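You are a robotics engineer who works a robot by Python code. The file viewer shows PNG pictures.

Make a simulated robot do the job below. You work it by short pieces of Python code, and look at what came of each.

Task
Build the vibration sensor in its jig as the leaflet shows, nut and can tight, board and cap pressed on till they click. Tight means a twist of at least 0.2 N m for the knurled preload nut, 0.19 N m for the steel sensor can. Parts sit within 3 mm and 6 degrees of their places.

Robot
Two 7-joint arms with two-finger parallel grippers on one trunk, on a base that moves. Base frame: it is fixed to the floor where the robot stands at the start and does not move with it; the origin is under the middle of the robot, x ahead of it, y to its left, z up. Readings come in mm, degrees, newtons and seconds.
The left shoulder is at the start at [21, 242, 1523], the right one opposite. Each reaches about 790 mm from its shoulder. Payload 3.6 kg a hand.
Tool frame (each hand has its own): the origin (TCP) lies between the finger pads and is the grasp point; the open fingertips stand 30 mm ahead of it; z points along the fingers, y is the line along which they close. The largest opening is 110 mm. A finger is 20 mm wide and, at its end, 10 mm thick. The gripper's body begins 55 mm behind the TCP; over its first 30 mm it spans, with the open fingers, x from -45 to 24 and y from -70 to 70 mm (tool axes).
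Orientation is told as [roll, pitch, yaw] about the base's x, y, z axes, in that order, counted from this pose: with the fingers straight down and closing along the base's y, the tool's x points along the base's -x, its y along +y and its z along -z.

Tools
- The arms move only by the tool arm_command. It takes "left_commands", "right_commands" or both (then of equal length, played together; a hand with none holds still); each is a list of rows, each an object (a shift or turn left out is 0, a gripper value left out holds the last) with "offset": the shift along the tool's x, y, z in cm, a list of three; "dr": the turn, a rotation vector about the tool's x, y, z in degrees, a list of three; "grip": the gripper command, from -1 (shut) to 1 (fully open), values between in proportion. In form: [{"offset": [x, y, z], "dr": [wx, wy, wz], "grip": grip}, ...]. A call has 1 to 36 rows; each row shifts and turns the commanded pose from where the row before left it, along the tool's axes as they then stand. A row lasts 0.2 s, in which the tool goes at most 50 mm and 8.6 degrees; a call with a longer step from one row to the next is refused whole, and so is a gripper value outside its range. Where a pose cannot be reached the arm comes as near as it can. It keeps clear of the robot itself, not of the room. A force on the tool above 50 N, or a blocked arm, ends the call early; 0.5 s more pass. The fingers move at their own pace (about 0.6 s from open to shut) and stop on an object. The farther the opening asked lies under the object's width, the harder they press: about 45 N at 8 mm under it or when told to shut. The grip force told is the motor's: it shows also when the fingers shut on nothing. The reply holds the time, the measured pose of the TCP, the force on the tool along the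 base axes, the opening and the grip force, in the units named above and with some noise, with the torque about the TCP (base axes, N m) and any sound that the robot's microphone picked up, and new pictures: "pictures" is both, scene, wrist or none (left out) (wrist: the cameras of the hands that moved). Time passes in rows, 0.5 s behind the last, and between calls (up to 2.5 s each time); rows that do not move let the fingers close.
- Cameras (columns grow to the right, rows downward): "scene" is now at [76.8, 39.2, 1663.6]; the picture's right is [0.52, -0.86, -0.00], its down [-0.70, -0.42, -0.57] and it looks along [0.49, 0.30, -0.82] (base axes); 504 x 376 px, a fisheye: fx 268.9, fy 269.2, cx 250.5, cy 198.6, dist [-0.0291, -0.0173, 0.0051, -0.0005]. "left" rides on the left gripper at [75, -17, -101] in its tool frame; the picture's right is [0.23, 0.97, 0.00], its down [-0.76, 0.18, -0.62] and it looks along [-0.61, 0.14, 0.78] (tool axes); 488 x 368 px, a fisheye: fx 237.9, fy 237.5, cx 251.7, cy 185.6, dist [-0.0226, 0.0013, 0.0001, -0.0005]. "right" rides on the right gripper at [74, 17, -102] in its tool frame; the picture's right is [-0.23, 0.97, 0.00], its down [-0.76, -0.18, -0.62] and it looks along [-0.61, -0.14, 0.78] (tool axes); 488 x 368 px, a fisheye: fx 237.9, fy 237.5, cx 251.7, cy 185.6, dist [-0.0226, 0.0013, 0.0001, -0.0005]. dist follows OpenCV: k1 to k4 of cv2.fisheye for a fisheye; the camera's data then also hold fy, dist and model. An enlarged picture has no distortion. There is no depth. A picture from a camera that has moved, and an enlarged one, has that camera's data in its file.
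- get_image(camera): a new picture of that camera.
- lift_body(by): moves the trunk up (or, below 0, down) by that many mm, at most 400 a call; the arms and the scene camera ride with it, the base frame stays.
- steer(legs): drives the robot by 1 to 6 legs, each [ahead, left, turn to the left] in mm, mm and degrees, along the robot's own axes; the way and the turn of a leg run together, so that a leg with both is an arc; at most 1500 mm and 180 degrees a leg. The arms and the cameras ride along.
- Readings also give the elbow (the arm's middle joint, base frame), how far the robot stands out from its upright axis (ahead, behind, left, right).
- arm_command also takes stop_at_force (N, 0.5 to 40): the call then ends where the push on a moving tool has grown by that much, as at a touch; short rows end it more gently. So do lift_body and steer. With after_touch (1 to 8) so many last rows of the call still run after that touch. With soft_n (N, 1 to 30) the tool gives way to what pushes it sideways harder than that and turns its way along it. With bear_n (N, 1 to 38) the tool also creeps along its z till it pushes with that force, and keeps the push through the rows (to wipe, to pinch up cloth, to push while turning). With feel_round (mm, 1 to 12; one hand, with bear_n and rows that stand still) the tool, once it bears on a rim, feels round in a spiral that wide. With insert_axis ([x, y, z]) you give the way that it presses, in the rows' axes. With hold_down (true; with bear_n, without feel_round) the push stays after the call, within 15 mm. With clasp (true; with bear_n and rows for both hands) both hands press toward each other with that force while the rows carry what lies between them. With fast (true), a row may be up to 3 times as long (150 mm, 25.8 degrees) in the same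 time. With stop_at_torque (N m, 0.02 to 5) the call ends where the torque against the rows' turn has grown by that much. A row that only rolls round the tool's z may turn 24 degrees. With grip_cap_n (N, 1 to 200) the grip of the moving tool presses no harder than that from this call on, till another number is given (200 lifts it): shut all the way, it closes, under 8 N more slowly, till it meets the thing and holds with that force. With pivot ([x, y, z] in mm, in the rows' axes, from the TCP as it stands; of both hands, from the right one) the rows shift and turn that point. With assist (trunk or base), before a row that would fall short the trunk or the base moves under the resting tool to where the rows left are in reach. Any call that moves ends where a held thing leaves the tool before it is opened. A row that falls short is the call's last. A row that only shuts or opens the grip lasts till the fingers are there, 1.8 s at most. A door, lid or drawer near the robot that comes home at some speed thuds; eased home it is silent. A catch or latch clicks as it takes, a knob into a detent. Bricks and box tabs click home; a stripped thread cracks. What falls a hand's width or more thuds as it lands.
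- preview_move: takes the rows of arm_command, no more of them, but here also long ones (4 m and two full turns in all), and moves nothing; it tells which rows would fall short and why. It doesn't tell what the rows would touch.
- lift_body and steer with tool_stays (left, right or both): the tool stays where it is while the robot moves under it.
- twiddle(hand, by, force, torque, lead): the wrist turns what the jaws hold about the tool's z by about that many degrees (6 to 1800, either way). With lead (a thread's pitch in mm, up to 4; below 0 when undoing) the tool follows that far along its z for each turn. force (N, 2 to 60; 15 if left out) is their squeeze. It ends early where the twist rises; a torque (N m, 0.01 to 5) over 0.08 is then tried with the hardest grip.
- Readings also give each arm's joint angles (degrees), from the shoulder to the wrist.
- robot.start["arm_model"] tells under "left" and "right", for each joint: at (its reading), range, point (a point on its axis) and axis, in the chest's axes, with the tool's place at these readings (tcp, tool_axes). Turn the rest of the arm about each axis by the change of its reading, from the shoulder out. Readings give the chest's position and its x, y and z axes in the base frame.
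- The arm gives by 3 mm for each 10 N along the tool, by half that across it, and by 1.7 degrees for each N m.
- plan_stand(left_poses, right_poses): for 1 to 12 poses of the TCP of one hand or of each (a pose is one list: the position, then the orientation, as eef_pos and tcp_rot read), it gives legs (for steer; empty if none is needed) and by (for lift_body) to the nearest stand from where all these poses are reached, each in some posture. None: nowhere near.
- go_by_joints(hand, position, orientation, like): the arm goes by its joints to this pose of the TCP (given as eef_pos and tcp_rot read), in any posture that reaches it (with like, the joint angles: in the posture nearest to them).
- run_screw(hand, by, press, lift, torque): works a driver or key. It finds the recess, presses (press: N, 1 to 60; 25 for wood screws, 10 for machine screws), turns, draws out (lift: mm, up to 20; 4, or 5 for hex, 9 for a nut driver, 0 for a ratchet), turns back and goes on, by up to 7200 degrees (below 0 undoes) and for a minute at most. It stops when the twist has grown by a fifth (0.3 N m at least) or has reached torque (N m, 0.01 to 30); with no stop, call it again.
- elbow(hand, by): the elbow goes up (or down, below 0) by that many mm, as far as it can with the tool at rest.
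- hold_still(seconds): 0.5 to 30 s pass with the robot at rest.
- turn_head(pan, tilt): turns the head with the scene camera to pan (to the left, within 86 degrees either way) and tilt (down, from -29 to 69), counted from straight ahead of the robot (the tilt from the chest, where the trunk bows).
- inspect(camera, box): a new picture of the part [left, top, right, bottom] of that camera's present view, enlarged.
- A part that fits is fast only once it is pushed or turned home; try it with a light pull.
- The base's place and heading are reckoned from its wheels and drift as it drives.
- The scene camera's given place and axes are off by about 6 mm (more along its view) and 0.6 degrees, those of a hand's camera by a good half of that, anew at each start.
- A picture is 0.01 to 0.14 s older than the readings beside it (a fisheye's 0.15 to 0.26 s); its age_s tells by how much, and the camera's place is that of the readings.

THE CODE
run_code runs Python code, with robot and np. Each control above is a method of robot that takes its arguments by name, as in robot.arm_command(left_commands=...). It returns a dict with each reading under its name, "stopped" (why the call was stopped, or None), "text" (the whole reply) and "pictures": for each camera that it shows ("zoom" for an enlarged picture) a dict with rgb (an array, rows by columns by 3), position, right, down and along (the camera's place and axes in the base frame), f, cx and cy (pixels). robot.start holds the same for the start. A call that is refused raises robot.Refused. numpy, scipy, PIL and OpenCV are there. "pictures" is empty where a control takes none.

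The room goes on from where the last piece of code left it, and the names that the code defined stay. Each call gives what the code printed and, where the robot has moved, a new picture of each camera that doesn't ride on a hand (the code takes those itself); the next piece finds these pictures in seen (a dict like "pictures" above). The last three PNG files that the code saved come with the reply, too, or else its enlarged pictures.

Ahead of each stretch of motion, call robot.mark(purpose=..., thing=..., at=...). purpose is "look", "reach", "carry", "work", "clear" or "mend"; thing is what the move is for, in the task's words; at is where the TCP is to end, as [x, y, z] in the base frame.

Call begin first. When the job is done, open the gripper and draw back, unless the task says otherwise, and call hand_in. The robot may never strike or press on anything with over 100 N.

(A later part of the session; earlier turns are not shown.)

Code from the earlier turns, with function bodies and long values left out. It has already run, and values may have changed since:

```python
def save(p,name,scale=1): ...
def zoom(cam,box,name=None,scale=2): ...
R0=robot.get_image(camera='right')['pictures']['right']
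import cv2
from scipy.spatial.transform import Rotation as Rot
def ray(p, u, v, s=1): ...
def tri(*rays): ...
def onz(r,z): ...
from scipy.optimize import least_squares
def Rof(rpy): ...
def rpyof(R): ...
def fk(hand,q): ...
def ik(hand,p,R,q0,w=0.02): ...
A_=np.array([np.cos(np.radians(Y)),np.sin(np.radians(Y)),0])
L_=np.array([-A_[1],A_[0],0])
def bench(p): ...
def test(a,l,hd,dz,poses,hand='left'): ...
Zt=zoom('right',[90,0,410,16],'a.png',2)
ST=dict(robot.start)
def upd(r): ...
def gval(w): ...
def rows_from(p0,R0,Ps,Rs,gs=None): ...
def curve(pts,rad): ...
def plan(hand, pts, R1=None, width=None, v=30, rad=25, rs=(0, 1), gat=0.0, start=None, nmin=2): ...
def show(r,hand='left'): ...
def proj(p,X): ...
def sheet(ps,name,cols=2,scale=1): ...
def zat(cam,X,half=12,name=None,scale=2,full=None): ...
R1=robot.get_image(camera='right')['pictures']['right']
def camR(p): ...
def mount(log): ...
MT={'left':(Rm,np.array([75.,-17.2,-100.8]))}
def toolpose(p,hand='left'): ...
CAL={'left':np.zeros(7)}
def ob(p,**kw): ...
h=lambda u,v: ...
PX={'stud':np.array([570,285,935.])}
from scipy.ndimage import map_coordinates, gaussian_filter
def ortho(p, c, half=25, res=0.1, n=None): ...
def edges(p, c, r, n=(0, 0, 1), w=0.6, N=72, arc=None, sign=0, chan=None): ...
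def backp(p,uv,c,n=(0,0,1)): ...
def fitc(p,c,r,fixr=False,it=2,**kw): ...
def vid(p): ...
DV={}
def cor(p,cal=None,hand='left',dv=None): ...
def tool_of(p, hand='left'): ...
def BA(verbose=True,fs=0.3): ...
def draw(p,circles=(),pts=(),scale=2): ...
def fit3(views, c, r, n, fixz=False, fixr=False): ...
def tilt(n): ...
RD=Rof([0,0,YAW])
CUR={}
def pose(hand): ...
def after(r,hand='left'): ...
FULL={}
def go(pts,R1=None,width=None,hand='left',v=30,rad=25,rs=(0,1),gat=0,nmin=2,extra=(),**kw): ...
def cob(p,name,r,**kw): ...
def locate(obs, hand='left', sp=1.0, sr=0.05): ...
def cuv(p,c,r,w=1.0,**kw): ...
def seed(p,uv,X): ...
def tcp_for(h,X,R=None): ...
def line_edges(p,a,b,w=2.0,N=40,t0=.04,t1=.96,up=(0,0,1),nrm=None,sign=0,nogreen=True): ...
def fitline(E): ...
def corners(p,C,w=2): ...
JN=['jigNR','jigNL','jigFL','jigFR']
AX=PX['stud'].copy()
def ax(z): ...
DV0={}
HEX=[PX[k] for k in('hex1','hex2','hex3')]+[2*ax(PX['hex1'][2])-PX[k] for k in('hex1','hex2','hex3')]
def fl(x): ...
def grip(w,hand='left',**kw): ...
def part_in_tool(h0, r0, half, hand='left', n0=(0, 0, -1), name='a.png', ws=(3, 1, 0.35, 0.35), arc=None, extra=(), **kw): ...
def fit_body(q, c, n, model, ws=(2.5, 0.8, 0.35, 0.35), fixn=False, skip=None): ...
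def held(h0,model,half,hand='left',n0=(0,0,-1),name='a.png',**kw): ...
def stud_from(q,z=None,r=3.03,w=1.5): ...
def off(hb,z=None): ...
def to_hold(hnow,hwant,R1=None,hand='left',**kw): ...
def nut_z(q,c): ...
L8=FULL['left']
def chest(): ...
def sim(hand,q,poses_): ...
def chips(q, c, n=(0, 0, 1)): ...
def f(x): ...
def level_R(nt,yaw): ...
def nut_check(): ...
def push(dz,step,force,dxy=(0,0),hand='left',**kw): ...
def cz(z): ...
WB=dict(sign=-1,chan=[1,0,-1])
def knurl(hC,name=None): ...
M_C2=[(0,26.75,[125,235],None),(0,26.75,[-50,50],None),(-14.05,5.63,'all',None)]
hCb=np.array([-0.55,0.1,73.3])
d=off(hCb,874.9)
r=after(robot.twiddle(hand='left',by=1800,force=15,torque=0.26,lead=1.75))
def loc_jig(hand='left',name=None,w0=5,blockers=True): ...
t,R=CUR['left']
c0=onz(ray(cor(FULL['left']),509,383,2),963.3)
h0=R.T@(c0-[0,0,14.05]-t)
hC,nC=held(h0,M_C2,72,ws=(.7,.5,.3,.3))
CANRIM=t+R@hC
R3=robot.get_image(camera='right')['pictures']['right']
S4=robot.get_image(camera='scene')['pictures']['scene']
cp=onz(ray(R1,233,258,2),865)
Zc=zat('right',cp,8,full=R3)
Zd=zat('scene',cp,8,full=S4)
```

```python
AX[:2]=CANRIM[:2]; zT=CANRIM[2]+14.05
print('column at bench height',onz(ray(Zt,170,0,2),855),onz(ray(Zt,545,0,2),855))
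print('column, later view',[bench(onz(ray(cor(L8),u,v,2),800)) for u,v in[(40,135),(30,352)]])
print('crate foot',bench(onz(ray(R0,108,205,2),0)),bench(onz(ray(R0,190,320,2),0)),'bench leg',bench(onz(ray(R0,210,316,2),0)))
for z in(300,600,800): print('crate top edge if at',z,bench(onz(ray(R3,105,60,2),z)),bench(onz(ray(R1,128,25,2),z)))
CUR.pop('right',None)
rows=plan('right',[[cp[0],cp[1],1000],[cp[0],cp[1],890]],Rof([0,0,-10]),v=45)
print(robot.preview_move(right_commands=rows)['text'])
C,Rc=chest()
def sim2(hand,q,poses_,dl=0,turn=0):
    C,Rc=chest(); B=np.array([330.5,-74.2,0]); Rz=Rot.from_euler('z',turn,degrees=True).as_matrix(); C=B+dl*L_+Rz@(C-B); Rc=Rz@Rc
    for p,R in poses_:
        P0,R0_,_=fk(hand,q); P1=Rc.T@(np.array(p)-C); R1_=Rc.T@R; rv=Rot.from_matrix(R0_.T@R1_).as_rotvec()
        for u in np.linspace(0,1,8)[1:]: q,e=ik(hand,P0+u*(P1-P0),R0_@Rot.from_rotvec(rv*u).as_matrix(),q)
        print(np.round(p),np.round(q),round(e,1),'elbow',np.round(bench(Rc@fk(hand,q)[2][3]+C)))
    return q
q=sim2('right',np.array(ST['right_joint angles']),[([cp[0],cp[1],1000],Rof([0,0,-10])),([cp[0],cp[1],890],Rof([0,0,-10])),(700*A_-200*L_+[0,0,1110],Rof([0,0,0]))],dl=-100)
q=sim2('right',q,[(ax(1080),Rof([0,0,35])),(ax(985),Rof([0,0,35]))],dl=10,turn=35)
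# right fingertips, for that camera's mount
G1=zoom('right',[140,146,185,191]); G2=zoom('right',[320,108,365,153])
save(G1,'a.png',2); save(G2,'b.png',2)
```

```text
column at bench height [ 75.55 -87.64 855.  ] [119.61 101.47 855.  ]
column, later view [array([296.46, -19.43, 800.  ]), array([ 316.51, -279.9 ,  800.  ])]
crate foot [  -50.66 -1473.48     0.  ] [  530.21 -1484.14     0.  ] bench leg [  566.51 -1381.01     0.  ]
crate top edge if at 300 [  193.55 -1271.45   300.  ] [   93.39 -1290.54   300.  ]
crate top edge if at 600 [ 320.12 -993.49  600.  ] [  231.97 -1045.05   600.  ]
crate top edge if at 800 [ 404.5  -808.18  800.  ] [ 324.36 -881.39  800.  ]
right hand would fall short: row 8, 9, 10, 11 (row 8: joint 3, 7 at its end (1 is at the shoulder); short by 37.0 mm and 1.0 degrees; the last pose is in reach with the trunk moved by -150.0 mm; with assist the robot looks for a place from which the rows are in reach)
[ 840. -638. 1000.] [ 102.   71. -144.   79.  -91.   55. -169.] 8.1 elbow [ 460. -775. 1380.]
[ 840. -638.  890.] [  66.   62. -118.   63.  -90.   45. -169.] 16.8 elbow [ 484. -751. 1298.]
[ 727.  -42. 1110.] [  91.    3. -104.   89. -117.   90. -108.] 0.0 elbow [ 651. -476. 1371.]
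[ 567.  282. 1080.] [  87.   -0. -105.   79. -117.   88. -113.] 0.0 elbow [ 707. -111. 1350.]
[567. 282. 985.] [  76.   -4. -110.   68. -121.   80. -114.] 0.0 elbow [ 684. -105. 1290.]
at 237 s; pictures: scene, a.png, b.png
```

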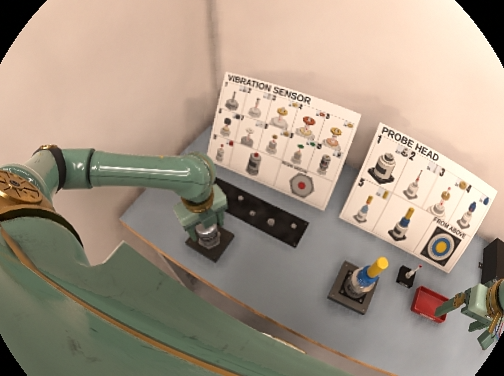

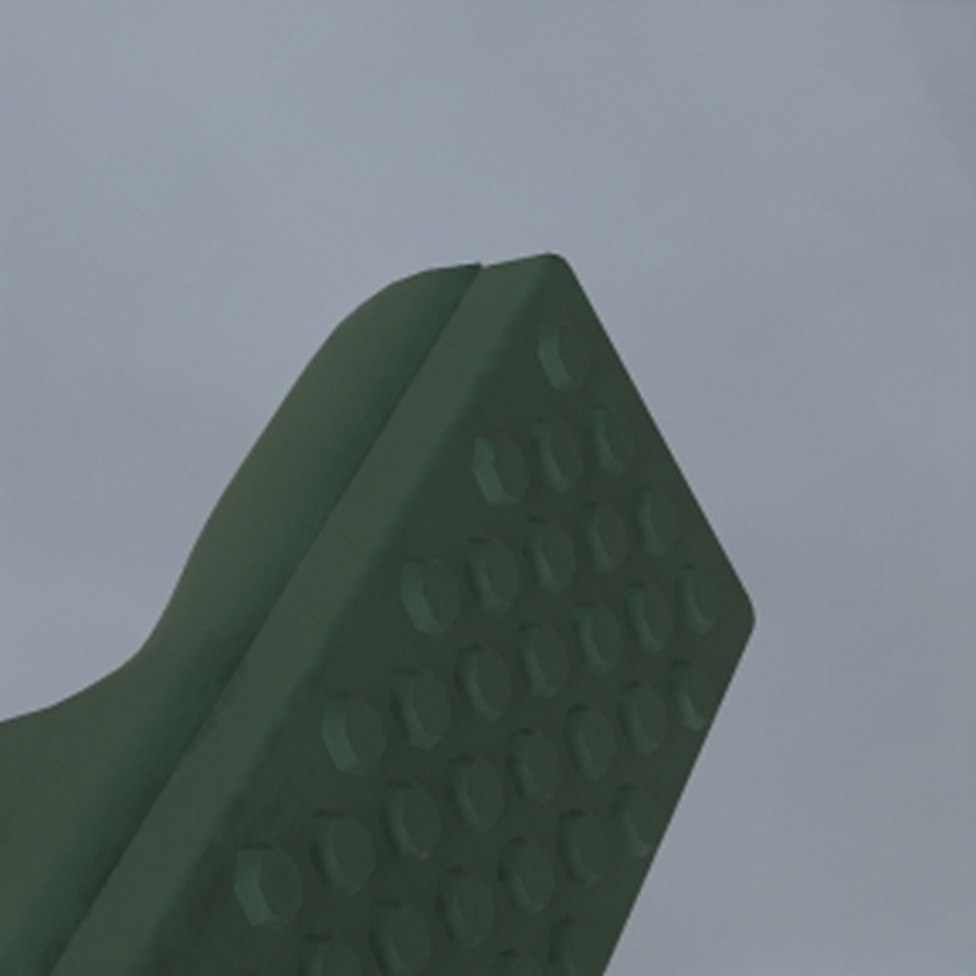

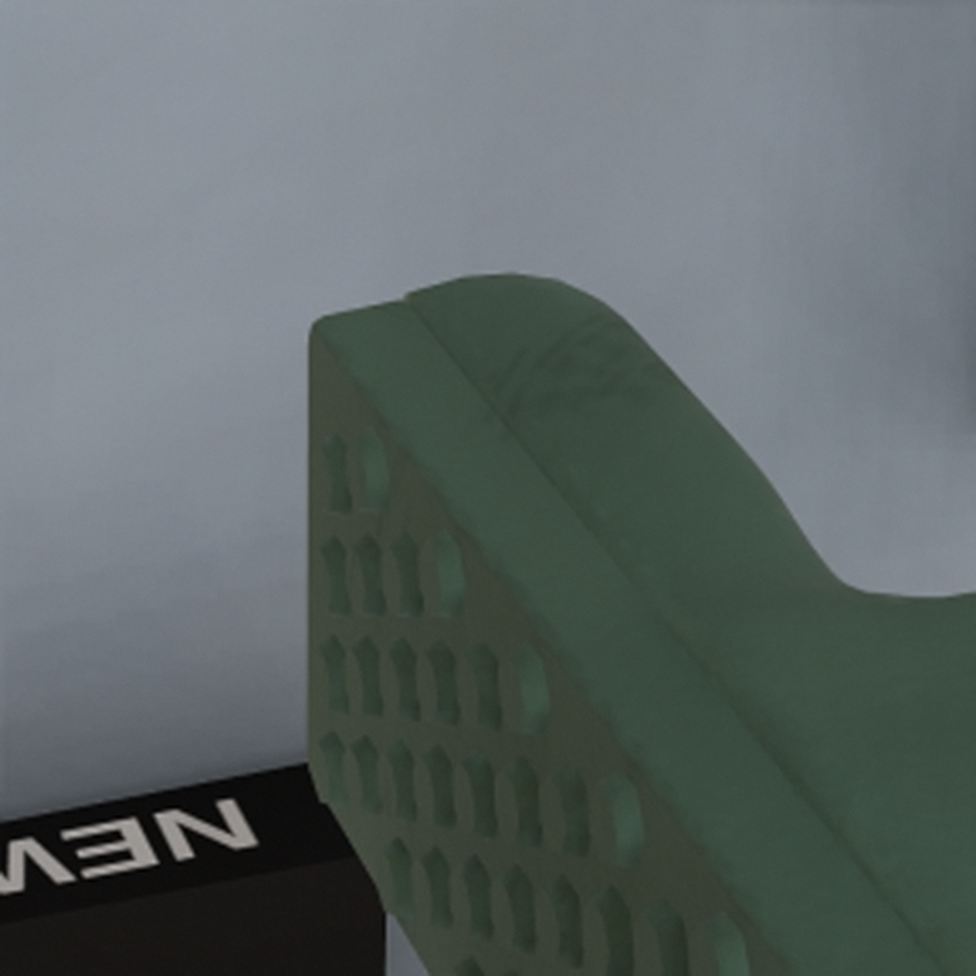

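```python
logR=[(R0,[412.4,7.2,1218.2],[0,0,0]),(R1,[725.4,-324.2,1218.3],[-.1,0,12.8]),(R3,ST['right_eef_pos'],ST['right_tcp_rot'])]
RmR,tsR=mount(logR); print(tsR); MT['right']=(RmR,np.array([74.,17.2,-101.6]))
GOBS=[(G1,1,-1,111.4,h(561,250)),(G1,-1,-1,111.4,h(758,615)),(G2,1,1,111.4,h(308,320)),(G2,-1,1,111.4,h(308,766))]
def calR():
    def f(cal):
        Rc=Rot.from_rotvec(cal[:3],degrees=True).as_matrix()@RmR; out=[]
        for p,sx,sy,w,uv in GOBS:
            c=Rc.T@(np.array([sx*9.75,sy*w/2,30])-MT['right'][1]-cal[3:6]); out+=[(p['cx']+p['f']*c[0]/c[2]-uv[0])/1.5,(p['cy']+p['f']*c[1]/c[2]-uv[1])/1.5]
        return np.r_[out,cal[:3]/.25,cal[3:]/3]
    s=least_squares(f,np.zeros(6)); CAL['right']=np.r_[s.x,0]; print('right cal',s.x,s.fun[:-6]*1.5)
calR()
for yw in(-40,-60): q=sim2('right',np.array(ST['right_joint angles']),[([cp[0],cp[1],960],Rof([0,0,yw])),([cp[0],cp[1],890],Rof([0,0,yw]))],dl=-110)
t,R=CUR['left']
robot.mark(purpose='clear',thing='steel sensor can',at=fl(ax(1022)))
r=go([ax(1022)],R,width=76,v=22); print(r['stands out'])
r=after(robot.elbow(hand='left',by=-110)); print(r['stands out'])
assert r['left_eef_pos'][2]>1015
robot.mark(purpose='reach',thing='cap',at=[840,-638,890])
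r=after(robot.steer(legs=[[0,-110,0]]),'right'); print(r['robot x, y, heading'])
save(FULL['right'],'a.png',2)
Zc2=zat('right',cp,10,'b.png',full=cor(FULL['right'],hand='right'))
```

```text
[[  74.21   17.61 -100.57]
 [  73.32   17.64 -100.19]
 [  73.91   16.53 -100.59]]
right cal [ 0.04 -0.17 -0.2  -1.53  0.82 -0.71] [ 0.05 -0.7   0.54  1.08  0.06 -1.93 -0.58  1.84]
[ 840. -638.  960.] [  61.   72.  -95.   73. -107.   64. -143.] 0.0 elbow [ 445. -784. 1316.]
[ 840. -638.  890.] [  52.   62.  -94.   59. -100.   55. -147.] 0.0 elbow [ 470. -759. 1273.]
[ 840. -638.  960.] [  60.   72.  -93.   73. -107.   64. -123.] 0.0 elbow [ 444. -784. 1315.]
[ 840. -638.  890.] [  51.   62.  -92.   59. -100.   56. -127.] 0.0 elbow [ 469. -759. 1271.]
t 238.7 stopped: None | pos [567.8, 281.7, 1025.2] rot [0.0, -0.1, -102.4] F [-1.0, -0.1, 0.2] M [0.01, 0.0, 0.02] w 75.8 ff 0.0
   q [37.2, 65.7, -62.5, 124.8, 90.5, -99.3, -29.0] elbow [ 436.  373. 1268.] chest [341.4, -72.5, 1382.9]
    ["left joints allow a turn about the tool's z of: [140.0, -200.0]"]
   by camera place [ 567.45  281.   1024.72] [   0.03   -0.08 -102.53]
[385.0, 299.0, 587.0, 600.0]
t 240.1 stopped: None | pos [568.0, 281.3, 1025.3] rot [0.0, -0.2, -102.4] F [0.0, -0.5, 0.1] M [0.03, 0.04, 0.01] w 75.8 ff 0.1
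   q [6.3, 45.0, -20.0, 124.6, 95.1, -133.3, -27.4] elbow [ 379.  309. 1157.] chest [341.2, -73.1, 1383.5]
   by camera place [ 566.51  280.96 1023.83] [  -0.     -0.17 -102.41]
[385.0, 299.0, 533.0, 601.0]
t 241.8 stopped: None | pos [751.4, -433.7, 1077.2] rot [0.1, 0.0, 12.7] F [-0.3, 0.2, 0.2] M [-0.02, -0.01, 0.0] w 109.9 ff 0.1
   q [76.4, 73.8, -96.6, 124.2, -132.2, 89.4, -153.6] elbow [ 450. -792. 1348.] chest [365.4, -182.4, 1383.2]
   by camera place [ 750.48 -433.39 1076.33] [ 0.02  0.05 12.63]
[351.9, -179.9, 12.9]
at 242 s; pictures: scene, a.png, b.png
```

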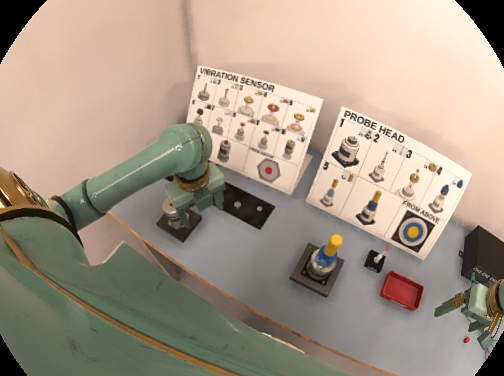

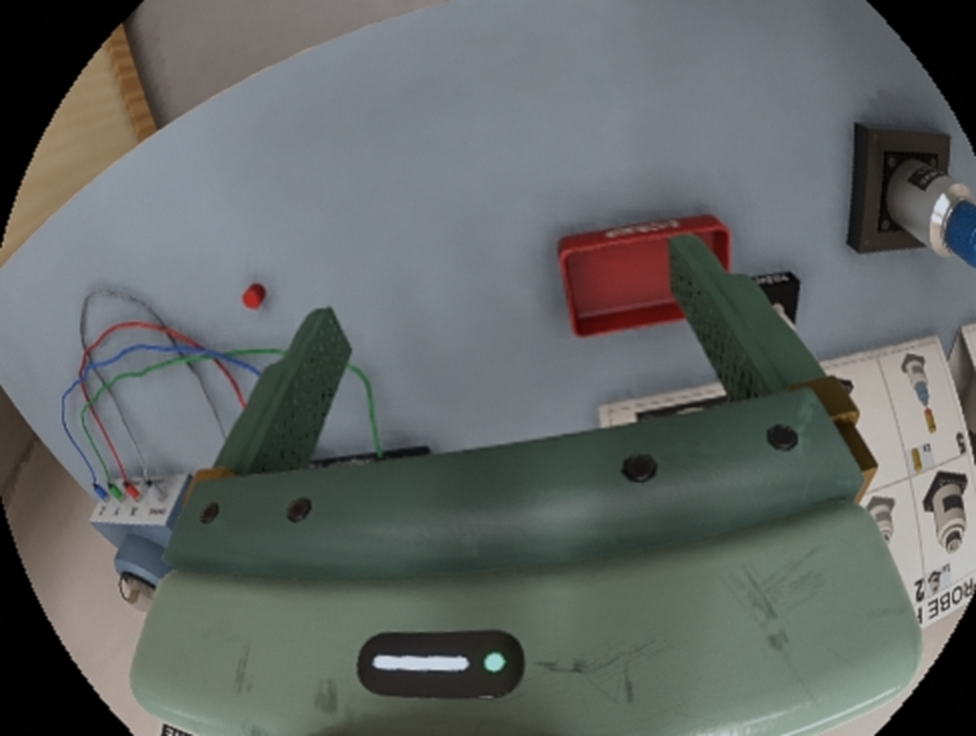

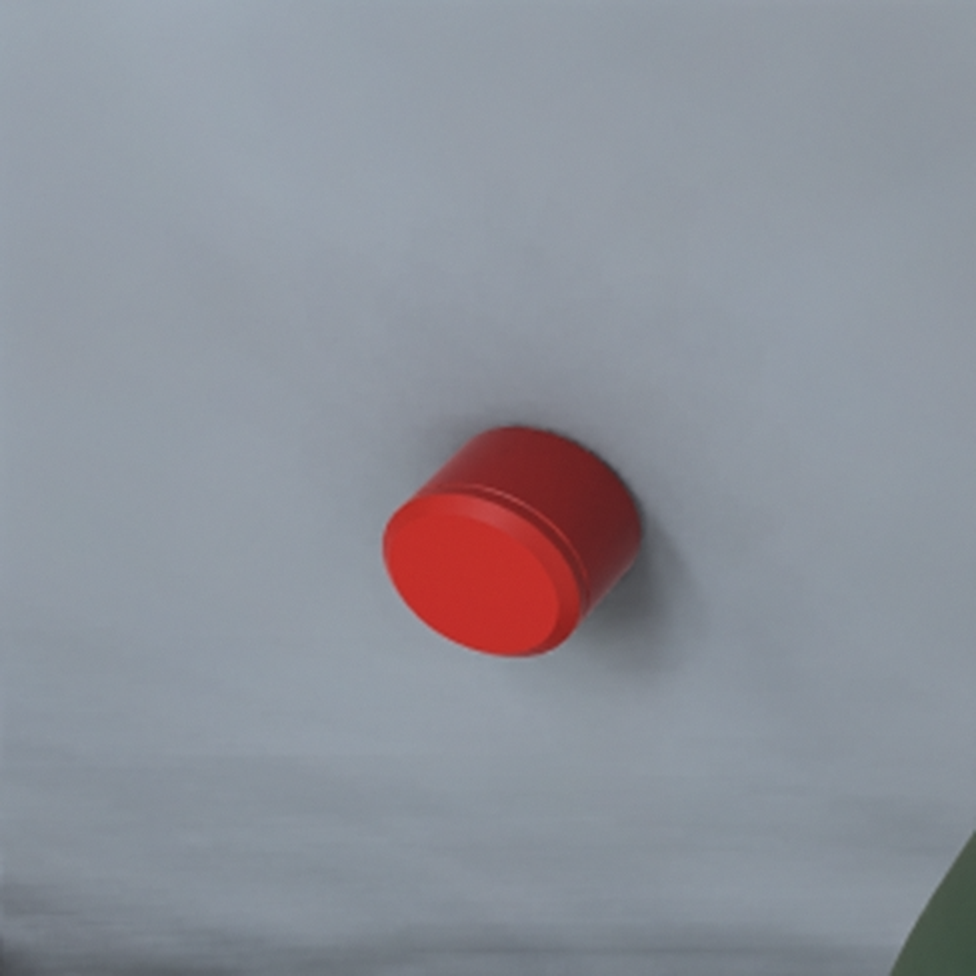

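```python
MT['right']=(RmR,np.array([73.8,17.3,-100.9])); calR()
corr=lambda p: cor(p,hand='right')
RED=dict(sign=-1,chan=[1,-1,0])
def cap_fit(q,c,zb=856,r=9,H=15,ws=(1.5,.6,.4)):
    c=np.array([c[0],c[1],zb],float)
    for w in ws:
        d=q['position']-c; az=np.degrees(np.arctan2(d[1],d[0]))
        E0=edges(q,c,r,w=w,arc=[az-80,az+80],**RED); E1=edges(q,c+[0,0,H],r,w=w,arc=[az+92,az+135,az+225,az+268],**RED)
        f=lambda x:np.r_[np.linalg.norm(backp(q,E0,[0,0,zb])[:,:2]-x[:2],axis=1)-x[2],np.linalg.norm(backp(q,E1,[0,0,zb+x[3]])[:,:2]-x[:2],axis=1)-x[2]]
        s=least_squares(f,[c[0],c[1],r,H],loss='cauchy',f_scale=.1); c[:2]=s.x[:2]; r,H=s.x[2:]
    print('cap',c,'r',round(r,2),'H',round(H,2),'err',round(np.median(abs(s.fun)),3)); return c,r,H
q=corr(Zc2); cK,rK,HK=cap_fit(q,backp(q,h(543,506),[0,0,856])[0])
RK=Rof([0,0,-45]); CUR['right']=tool_of(FULL['right'],'right')
gK=cK+[0,0,35]
robot.mark(purpose='reach',thing='cap',at=fl(gK))
r=go([gK+[0,0,75],gK+[0,0,22]],RK,width=31,hand='right',v=40,rad=40,rs=(0,.8))
q=corr(zat('right',cK+[0,0,10],30,full=corr(FULL['right'])))
save(draw(q,[(cK,rK),(cK+[0,0,HK],rK)]),'a.png'); save(FULL['right'],'b.png',2)
```

```text
right cal [ 0.04 -0.17 -0.19 -1.33  0.73 -1.4 ] [ 0.04 -0.7   0.53  1.08  0.07 -1.94 -0.57  1.84]
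cap [ 846.73 -640.85  856.  ] r 8.87 H 13.47 err 0.016
t 244.7 stopped: None | pos [846.3, -639.0, 912.4] rot [-0.1, -0.2, -45.1] F [0.3, -0.3, 0.1] M [0.0, 0.03, 0.0] w 31.1 ff 0.0
   q [53.7, 64.6, -91.4, 61.9, -103.3, 59.5, -141.7] elbow [ 462. -766. 1285.] chest [365.5, -180.1, 1383.3]
    ["right joints allow a turn about the tool's z of: [320.0, -30.0]"]
   by camera place [ 845.76 -640.07  914.52] [ -0.21  -0.12 -45.07]
at 245 s; pictures: scene, a.png, b.png
```

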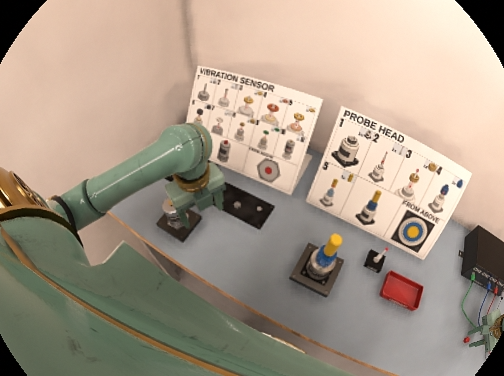

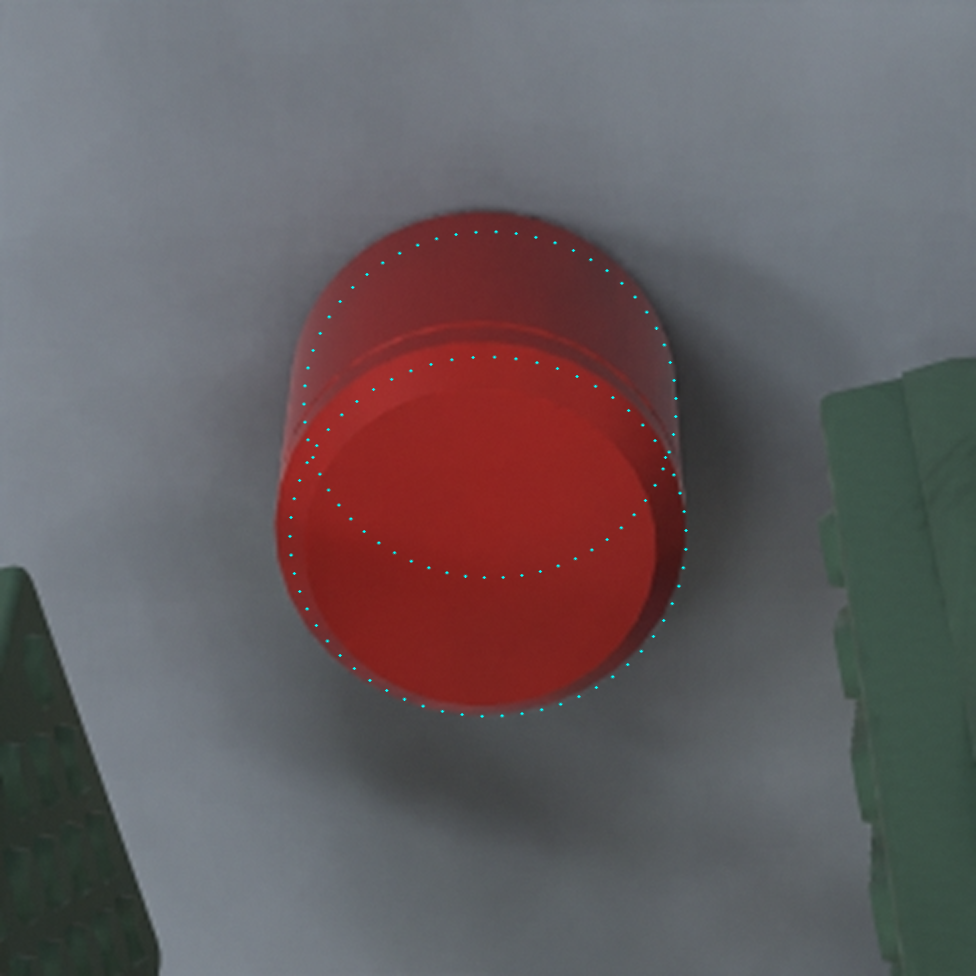

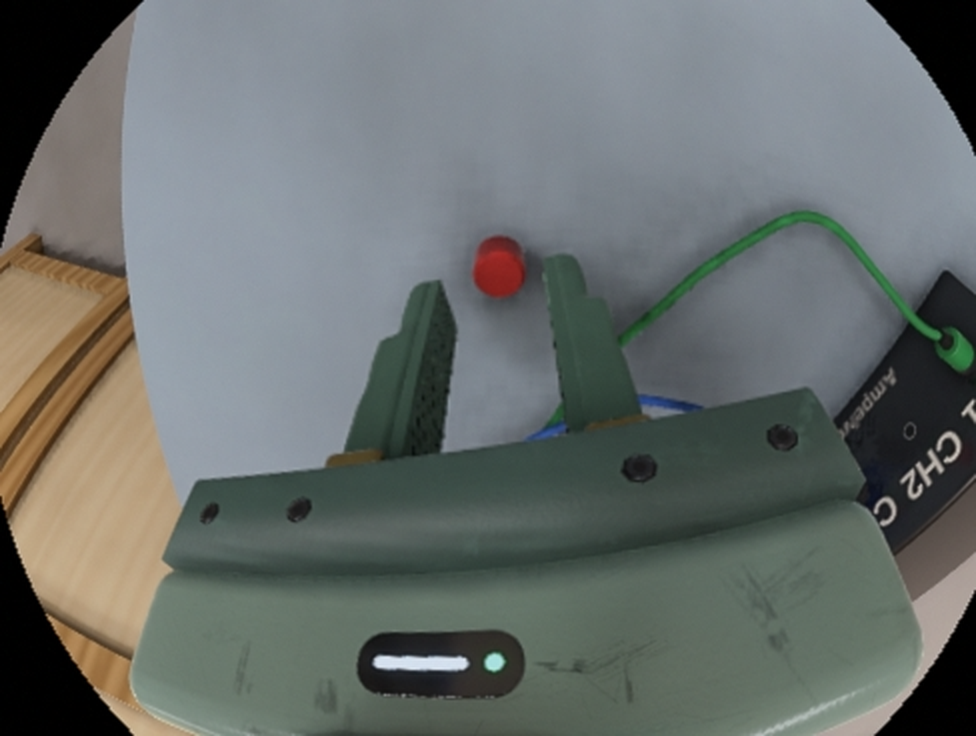

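```python
GOBS+=[(zat('right',cK+[0,0,10],30,full=corr(FULL['right'])),1,1,32.6,h(820,398))]; GOBS+=[(GOBS[-1][0],1,-1,32.6,h(24,565))]; calR()
q=corr(GOBS[-1][0]); t,R=CUR['right']=tool_of(FULL['right'],'right'); z1=(t[2],ST['right_eef_pos'][2])
cK1,rK1,HK1=cap_fit(q,cK+[-1.5,1,0],zb=t[2]-55.5,r=9,H=13.5,ws=(2,.6,.4)); print(R.T@(cK1-t))
r=go([cK1+[0,0,36]],RK,hand='right',v=7)
t,R=CUR['right']=tool_of(FULL['right'],'right'); z2=(t[2],ST['right_eef_pos'][2]); print('descent',np.array(z1)-z2)
q=corr(zat('right',t-[0,0,28],30,full=corr(FULL['right'])))
cK2,rK2,HK2=cap_fit(q,t,zb=t[2]-36,r=9,H=13.5,ws=(3,.6,.4)); print(R.T@(cK2-t))
save(draw(q,[(cK2,rK2),(cK2+[0,0,HK2],rK2)]),'a.png')
```

```text
right cal [ 0.11 -0.23 -0.16 -1.14  0.96 -1.27] [ 0.07  0.19  0.71  1.65 -0.14 -1.08 -0.68  2.57  0.34 -1.95 -0.21 -1.  ]
cap [ 845.35 -639.18  859.02] r 8.94 H 13.78 err 0.013
[ 1.04  0.54 55.5 ]
t 245.9 stopped: None | pos [845.5, -639.3, 892.6] rot [-0.2, -0.1, -45.0] F [0.5, -0.1, -0.3] M [0.0, -0.01, -0.02] w 31.1 ff 0.0
   q [51.5, 61.6, -90.8, 57.4, -101.4, 57.5, -143.1] elbow [ 470. -755. 1270.] chest [365.5, -180.1, 1383.3]
    ["right joints allow a turn about the tool's z of: [320.0, -30.0]"]
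   by camera place [ 846.33 -637.68  894.44] [ -0.14  -0.08 -45.13]
descent [20.07 19.8 ]
cap [ 846.19 -638.97  858.44] r 8.98 H 12.21 err 0.014
[-0.77 -0.92 36.  ]
at 246 s; pictures: scene, a.png
```

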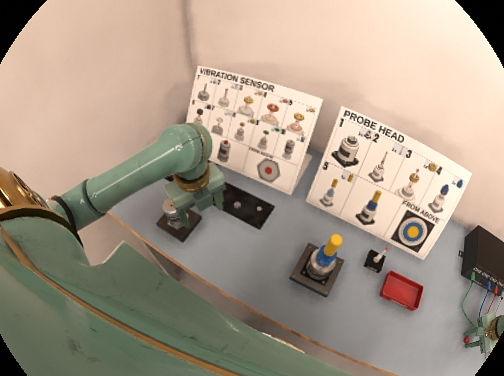

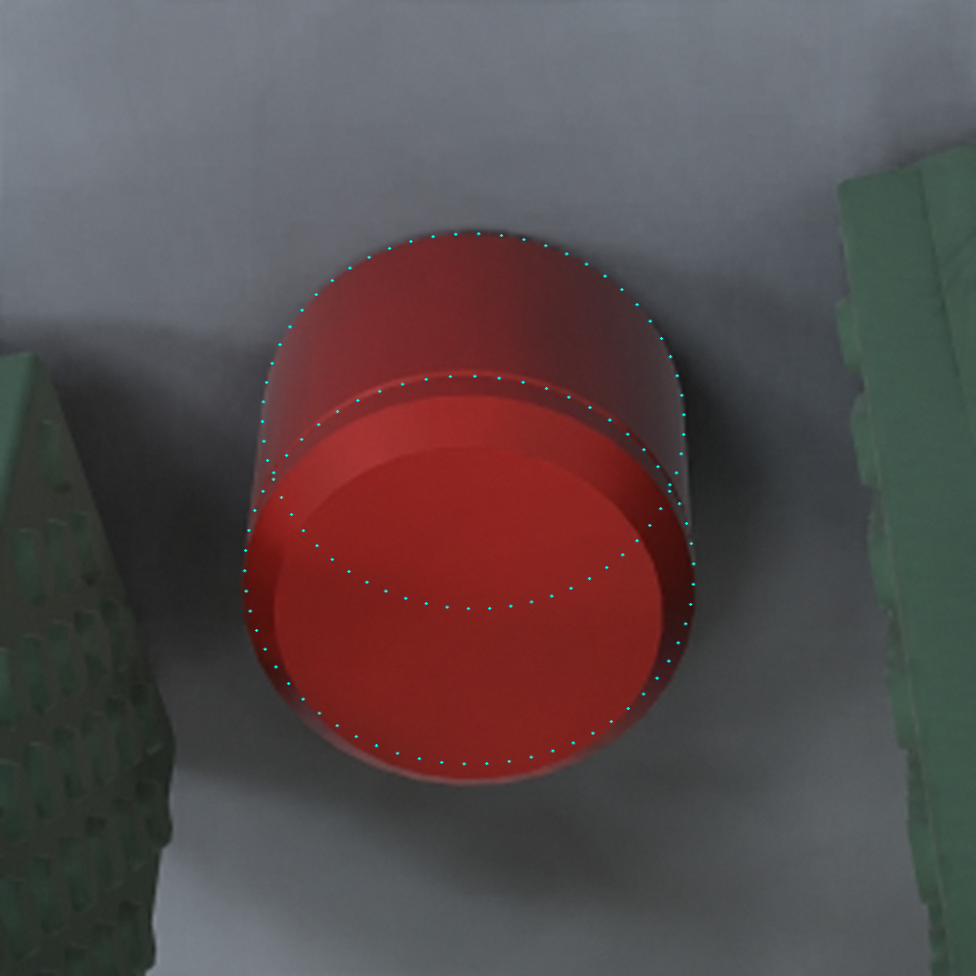

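```python
M_K=[(0,8.92,[125,235],RED),(13.7,8.92,[-62,62],RED),(0,8.92,[-55,55],None),(-1.3,7.62,[-80,80],None)]
hK0,_=held([-0.6,-.9,21.6],[(0,8.92,'far',RED),(13.7,8.92,[-85,85],RED)]+M_K[2:],30,hand='right',fixn=True,ws=(.9,.5,.3,.3),name='b.png')
grip(0,hand='right',grip_cap_n=30)
hK,nK=held([hK0[0],0,hK0[2]-1],M_K,30,hand='right',fixn=True,ws=(2.5,.6,.3,.3))
```

```text
part in tool [-0.41 -0.84 21.6 ] lean deg [0. 0.] err 0.021 [-0.01, 0.02, -0.01, -0.13] world [ 846.   -638.62  872.84]
t 246.8 stopped: None | pos [845.4, -639.3, 892.4] rot [0.3, -0.1, -45.0] F [0.4, 0.3, 0.9] M [-0.01, -0.02, 0.01] w 16.7 ff 26.8
   q [51.3, 61.8, -90.6, 57.6, -101.2, 57.1, -143.2] elbow [ 470. -758. 1269.] chest [365.5, -180.1, 1383.3]
    ['left_mean force: [-0.01, 0.12, -0.14]', 'right_mean force: [-0.04, 0.21, 0.12]', "right joints allow a turn about the tool's z of: [320.0, -30.0]"]
   by camera place [ 845.83 -638.36  894.54] [  0.12  -0.14 -45.04]
part in tool [ 0.02 -0.37 21.76] lean deg [ 0. -0.] err 0.07 [-0.03, 0.08, -0.03, -0.16] world [ 845.63 -638.61  872.78]
at 247 s; pictures: scene, b.png, a.png
```

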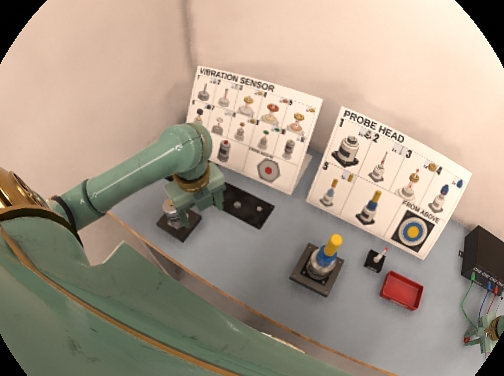

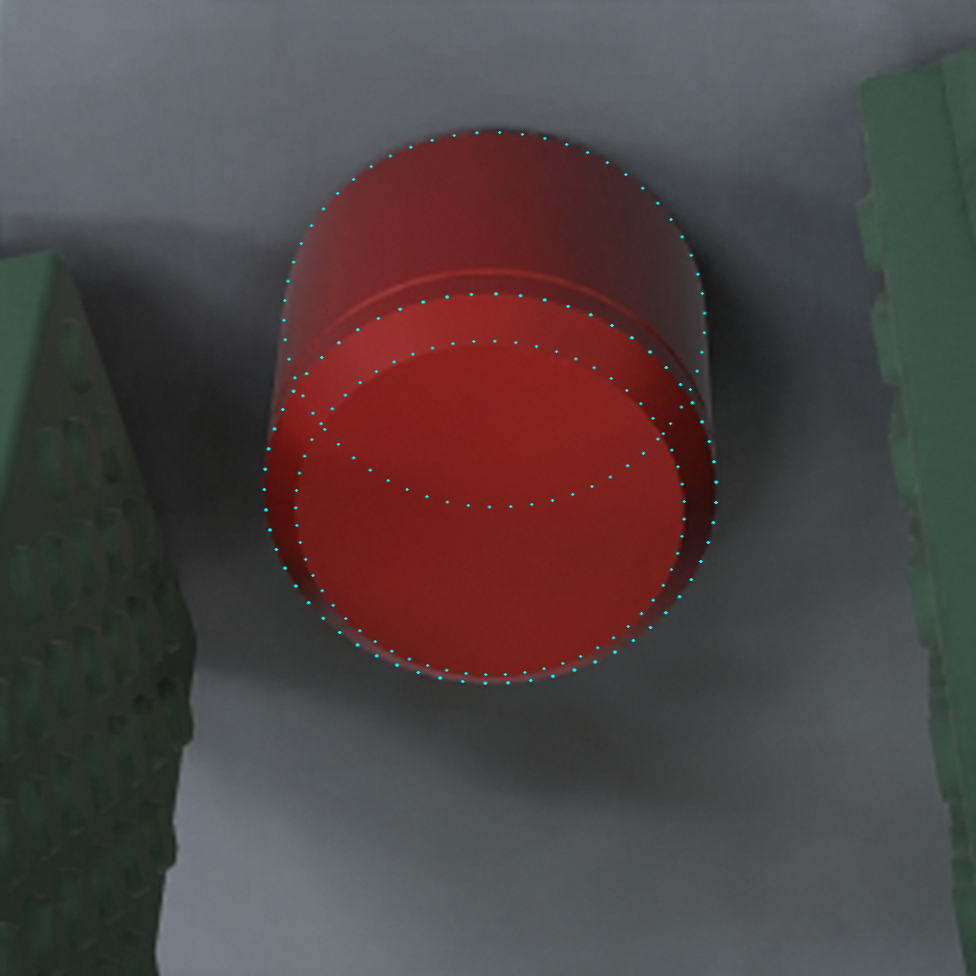

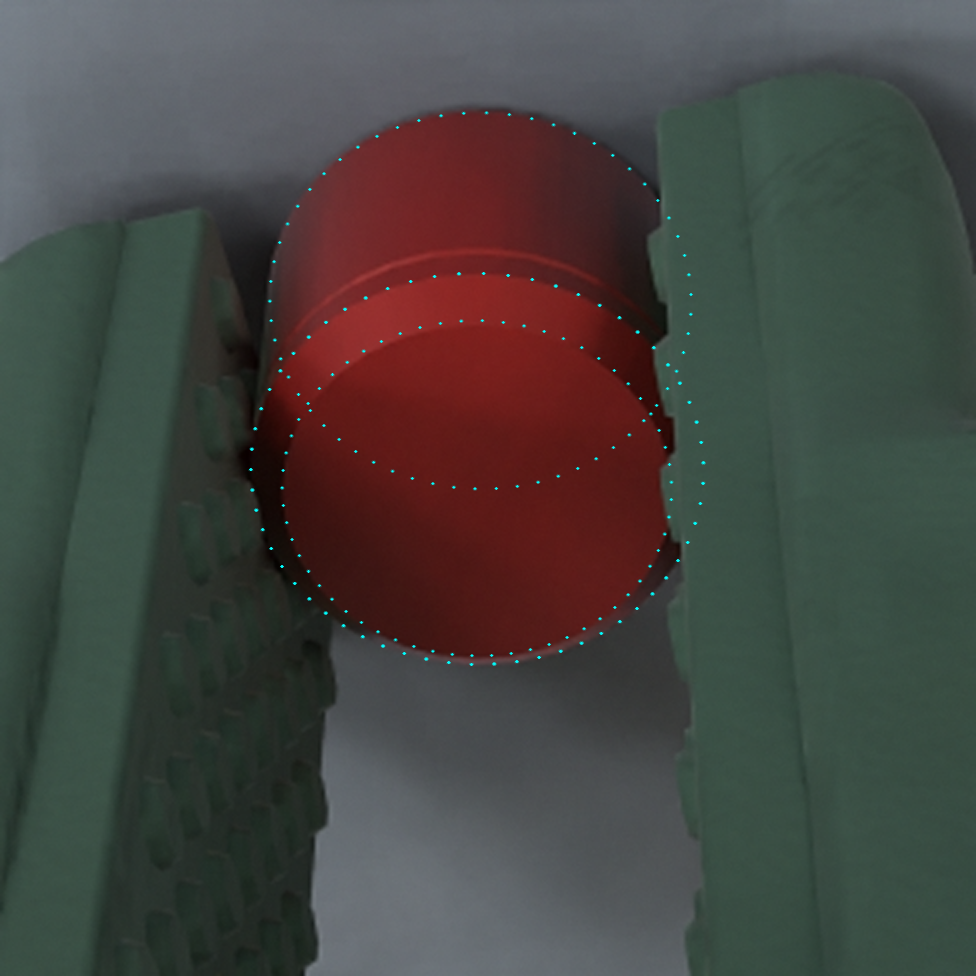

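```python
ph=tri(ray(corr(R1),830,207,2),ray(corr(R3),962,319,2),ray(S4,379,264)); print('probe head top',bench(ph[0]),ph[1])
assert ph[0][2]<1055
t,R=CUR['right']
robot.mark(purpose='carry',thing='cap',at=fl(ax(zT+23)))
r=go([t+[0,0,130]-20*A_,665*A_-480*L_+[0,0,1125],700*A_-260*L_+[0,0,1125]],Rof([0,0,-5]),hand='right',v=46,rad=90,rs=(.3,1))
assert r['right_eef_pos'][2]>1115 and r['stopped'] is None
r=after(robot.steer(legs=[[33,106,35]]),'right'); print(r['robot x, y, heading'],'left hand',bench(np.array(r['left_eef_pos'])),'left elbow',bench(np.array(r['left_elbow'])),'right hand',bench(np.array(r['right_eef_pos'])))
save(FULL['right'],'a.png',2)
loc_jig('right',name='b.png',w0=10)
```

```text
probe head top [ 687.59 -243.98 1038.51] [1.3, 4.7, 5.4]
t 252.4 stopped: None | pos [738.3, -102.9, 1127.9] rot [0.3, 0.3, -5.1] F [-0.4, 0.0, 0.3] M [-0.02, 0.01, 0.04] w 16.7 ff 25.9
   q [83.4, 14.6, -92.2, 98.9, -131.4, 104.9, -110.6] elbow [ 644. -546. 1338.] chest [364.6, -179.7, 1382.1]
    ["right joints allow a turn about the tool's z of: [300.0, -70.0]"]
   by camera place [ 737.68 -101.96 1128.32] [ 0.18  0.25 -5.04]
t 254.6 stopped: None | pos [598.2, 209.4, 1128.0] rot [0.4, 0.3, 30.3] F [0.9, -0.8, -0.7] M [-0.02, -0.03, -0.02] w 16.7 ff 27.0
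   q [83.5, 14.6, -92.2, 98.9, -131.4, 104.9, -110.6] elbow [ 750. -191. 1338.] chest [339.2, -69.0, 1383.3]
   by camera place [ 599.11  209.9  1129.06] [ 0.23  0.21 30.34]
[325.8, -76.2, 48.0] left hand [ 389.01  273.42 1025.4 ] left elbow [ 102.19  267.86 1158.5 ] right hand [ 629.47   73.86 1128.  ]
jig fit: shift [-1.02 -0.99 -0.7  -0.    0.09 -0.27] n [60, 25, 31, 60] p80 0.15 tool [ 598.02  208.57 1128.25] [ 0.27  0.29 30.06]
at 255 s; pictures: scene, a.png, b.png
```

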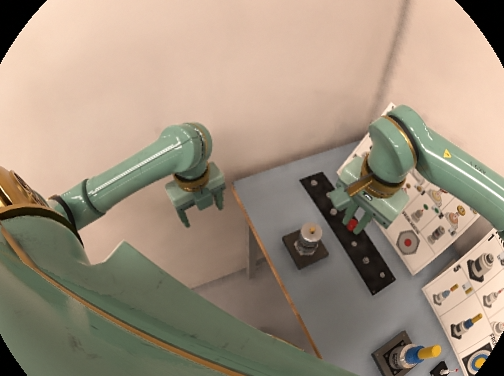

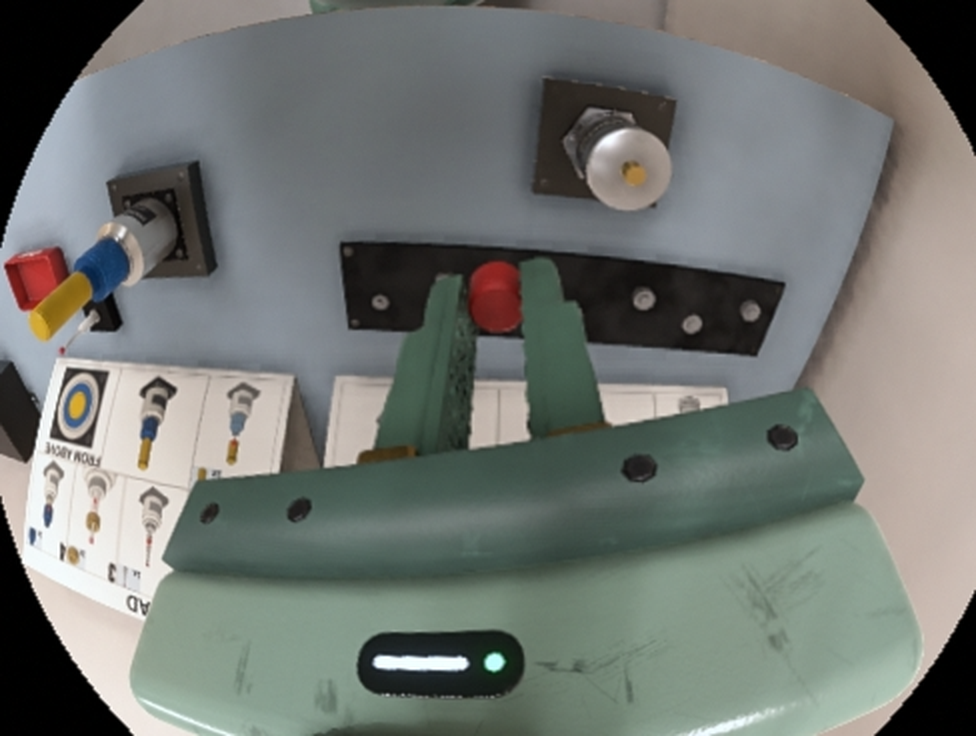

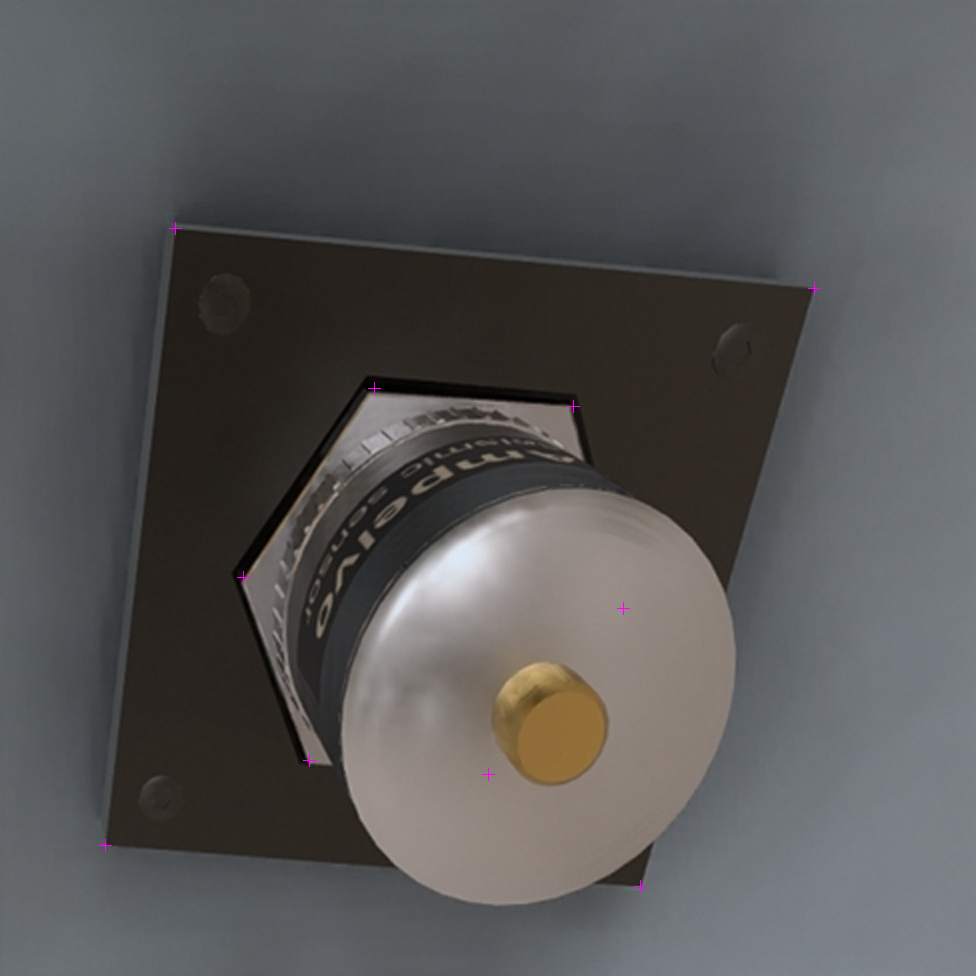

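```python
q=corr(zat('right',CANRIM,30,full=corr(FULL['right'])))
c,rr,e,n=fitc(q,CANRIM,26.75,w=1,arc=[-30,170],**WB); print('rim',c,rr); c2,rr,e,n=fitc(q,ax(zT),5.63,w=.5); print('tip',c2,rr)
M_K=[(0,8.92,[125,235],RED),(13.85,8.92,[-62,62],RED),(0,8.92,[-55,55],None),(-1.42,7.5,[-80,80],None)]
hK,nK=held([.3,-.3,21.2],M_K,30,hand='right',fixn=True,ws=(.6,.4,.3,.3),name=None)
hKb=hK+[0,0,14.2]; RKp=Rof([0,0,35]); T=tcp_for(hKb,ax(zT+6),RKp)
r=go([T+[0,0,45],T],RKp,hand='right',v=30,rad=30)
loc_jig('right',name='b.png')
hK,nK=held(hK,M_K,30,hand='right',fixn=True,ws=(.6,.4,.3,.3),name='c.png'); hKb=hK+[0,0,14.2]
def cap_off(name='a.png'):
    t,R=CUR['right']
    hh,_=held(R.T@(CANRIM-t),[(0,26.75,[-85,85],None)],56,hand='right',fixn=True,ws=(.8,.5,.3,.3),name=name)
    print('cap mouth minus connector: by jig',t+R@hKb-ax(zT),' by the rim',R@(hKb-hh)-[0,0,14.05])
    return t+R@hKb-ax(zT)
d=cap_off()
```

```text
rim [567.87 281.97 950.57] 26.839599334802823
tip [567.78 282.21 964.62] 5.903698416790008
part in tool [ 0.16 -0.29 21.65] lean deg [ 0. -0.] err 0.03 [-0.03, 0.02, -0.04, 0.0] world [ 597.88  208.27 1106.59]
t 257.0 stopped: None | pos [567.0, 282.9, 1006.0] rot [0.0, -0.1, 35.2] F [0.0, -0.7, 0.0] M [0.01, -0.05, 0.02] w 16.7 ff 26.9
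   q [72.0, -3.7, -98.5, 66.6, -132.6, 90.6, -120.3] elbow [ 679. -117. 1275.] chest [338.5, -67.9, 1382.5]
    ["right joints allow a turn about the tool's z of: [300.0, -60.0]"]
   by camera place [ 568.25  283.64 1006.49] [-0.21 -0.02 35.13]
jig fit: shift [-0.4  -0.28 -1.74  0.01  0.05 -0.28] n [60, 60, 7, 60] p80 0.12 tool [ 567.89  283.02 1004.69] [-0.18  0.02 34.85]
part in tool [ 0.05 -0.32 21.88] lean deg [-0. -0.] err 0.029 [-0.01, 0.02, -0.03, -0.0] world [568.07 282.67 982.81]
part in tool [ 0.73 -0.5  53.82] lean deg [-0. -0.] err 0.023 [0.0] world [567.66 282.05 950.87]
cap mouth minus connector: by jig [0.75 0.63 3.99]  by the rim [0.43 0.59 3.69]
at 257 s; pictures: scene, b.png, c.png, a.png
```

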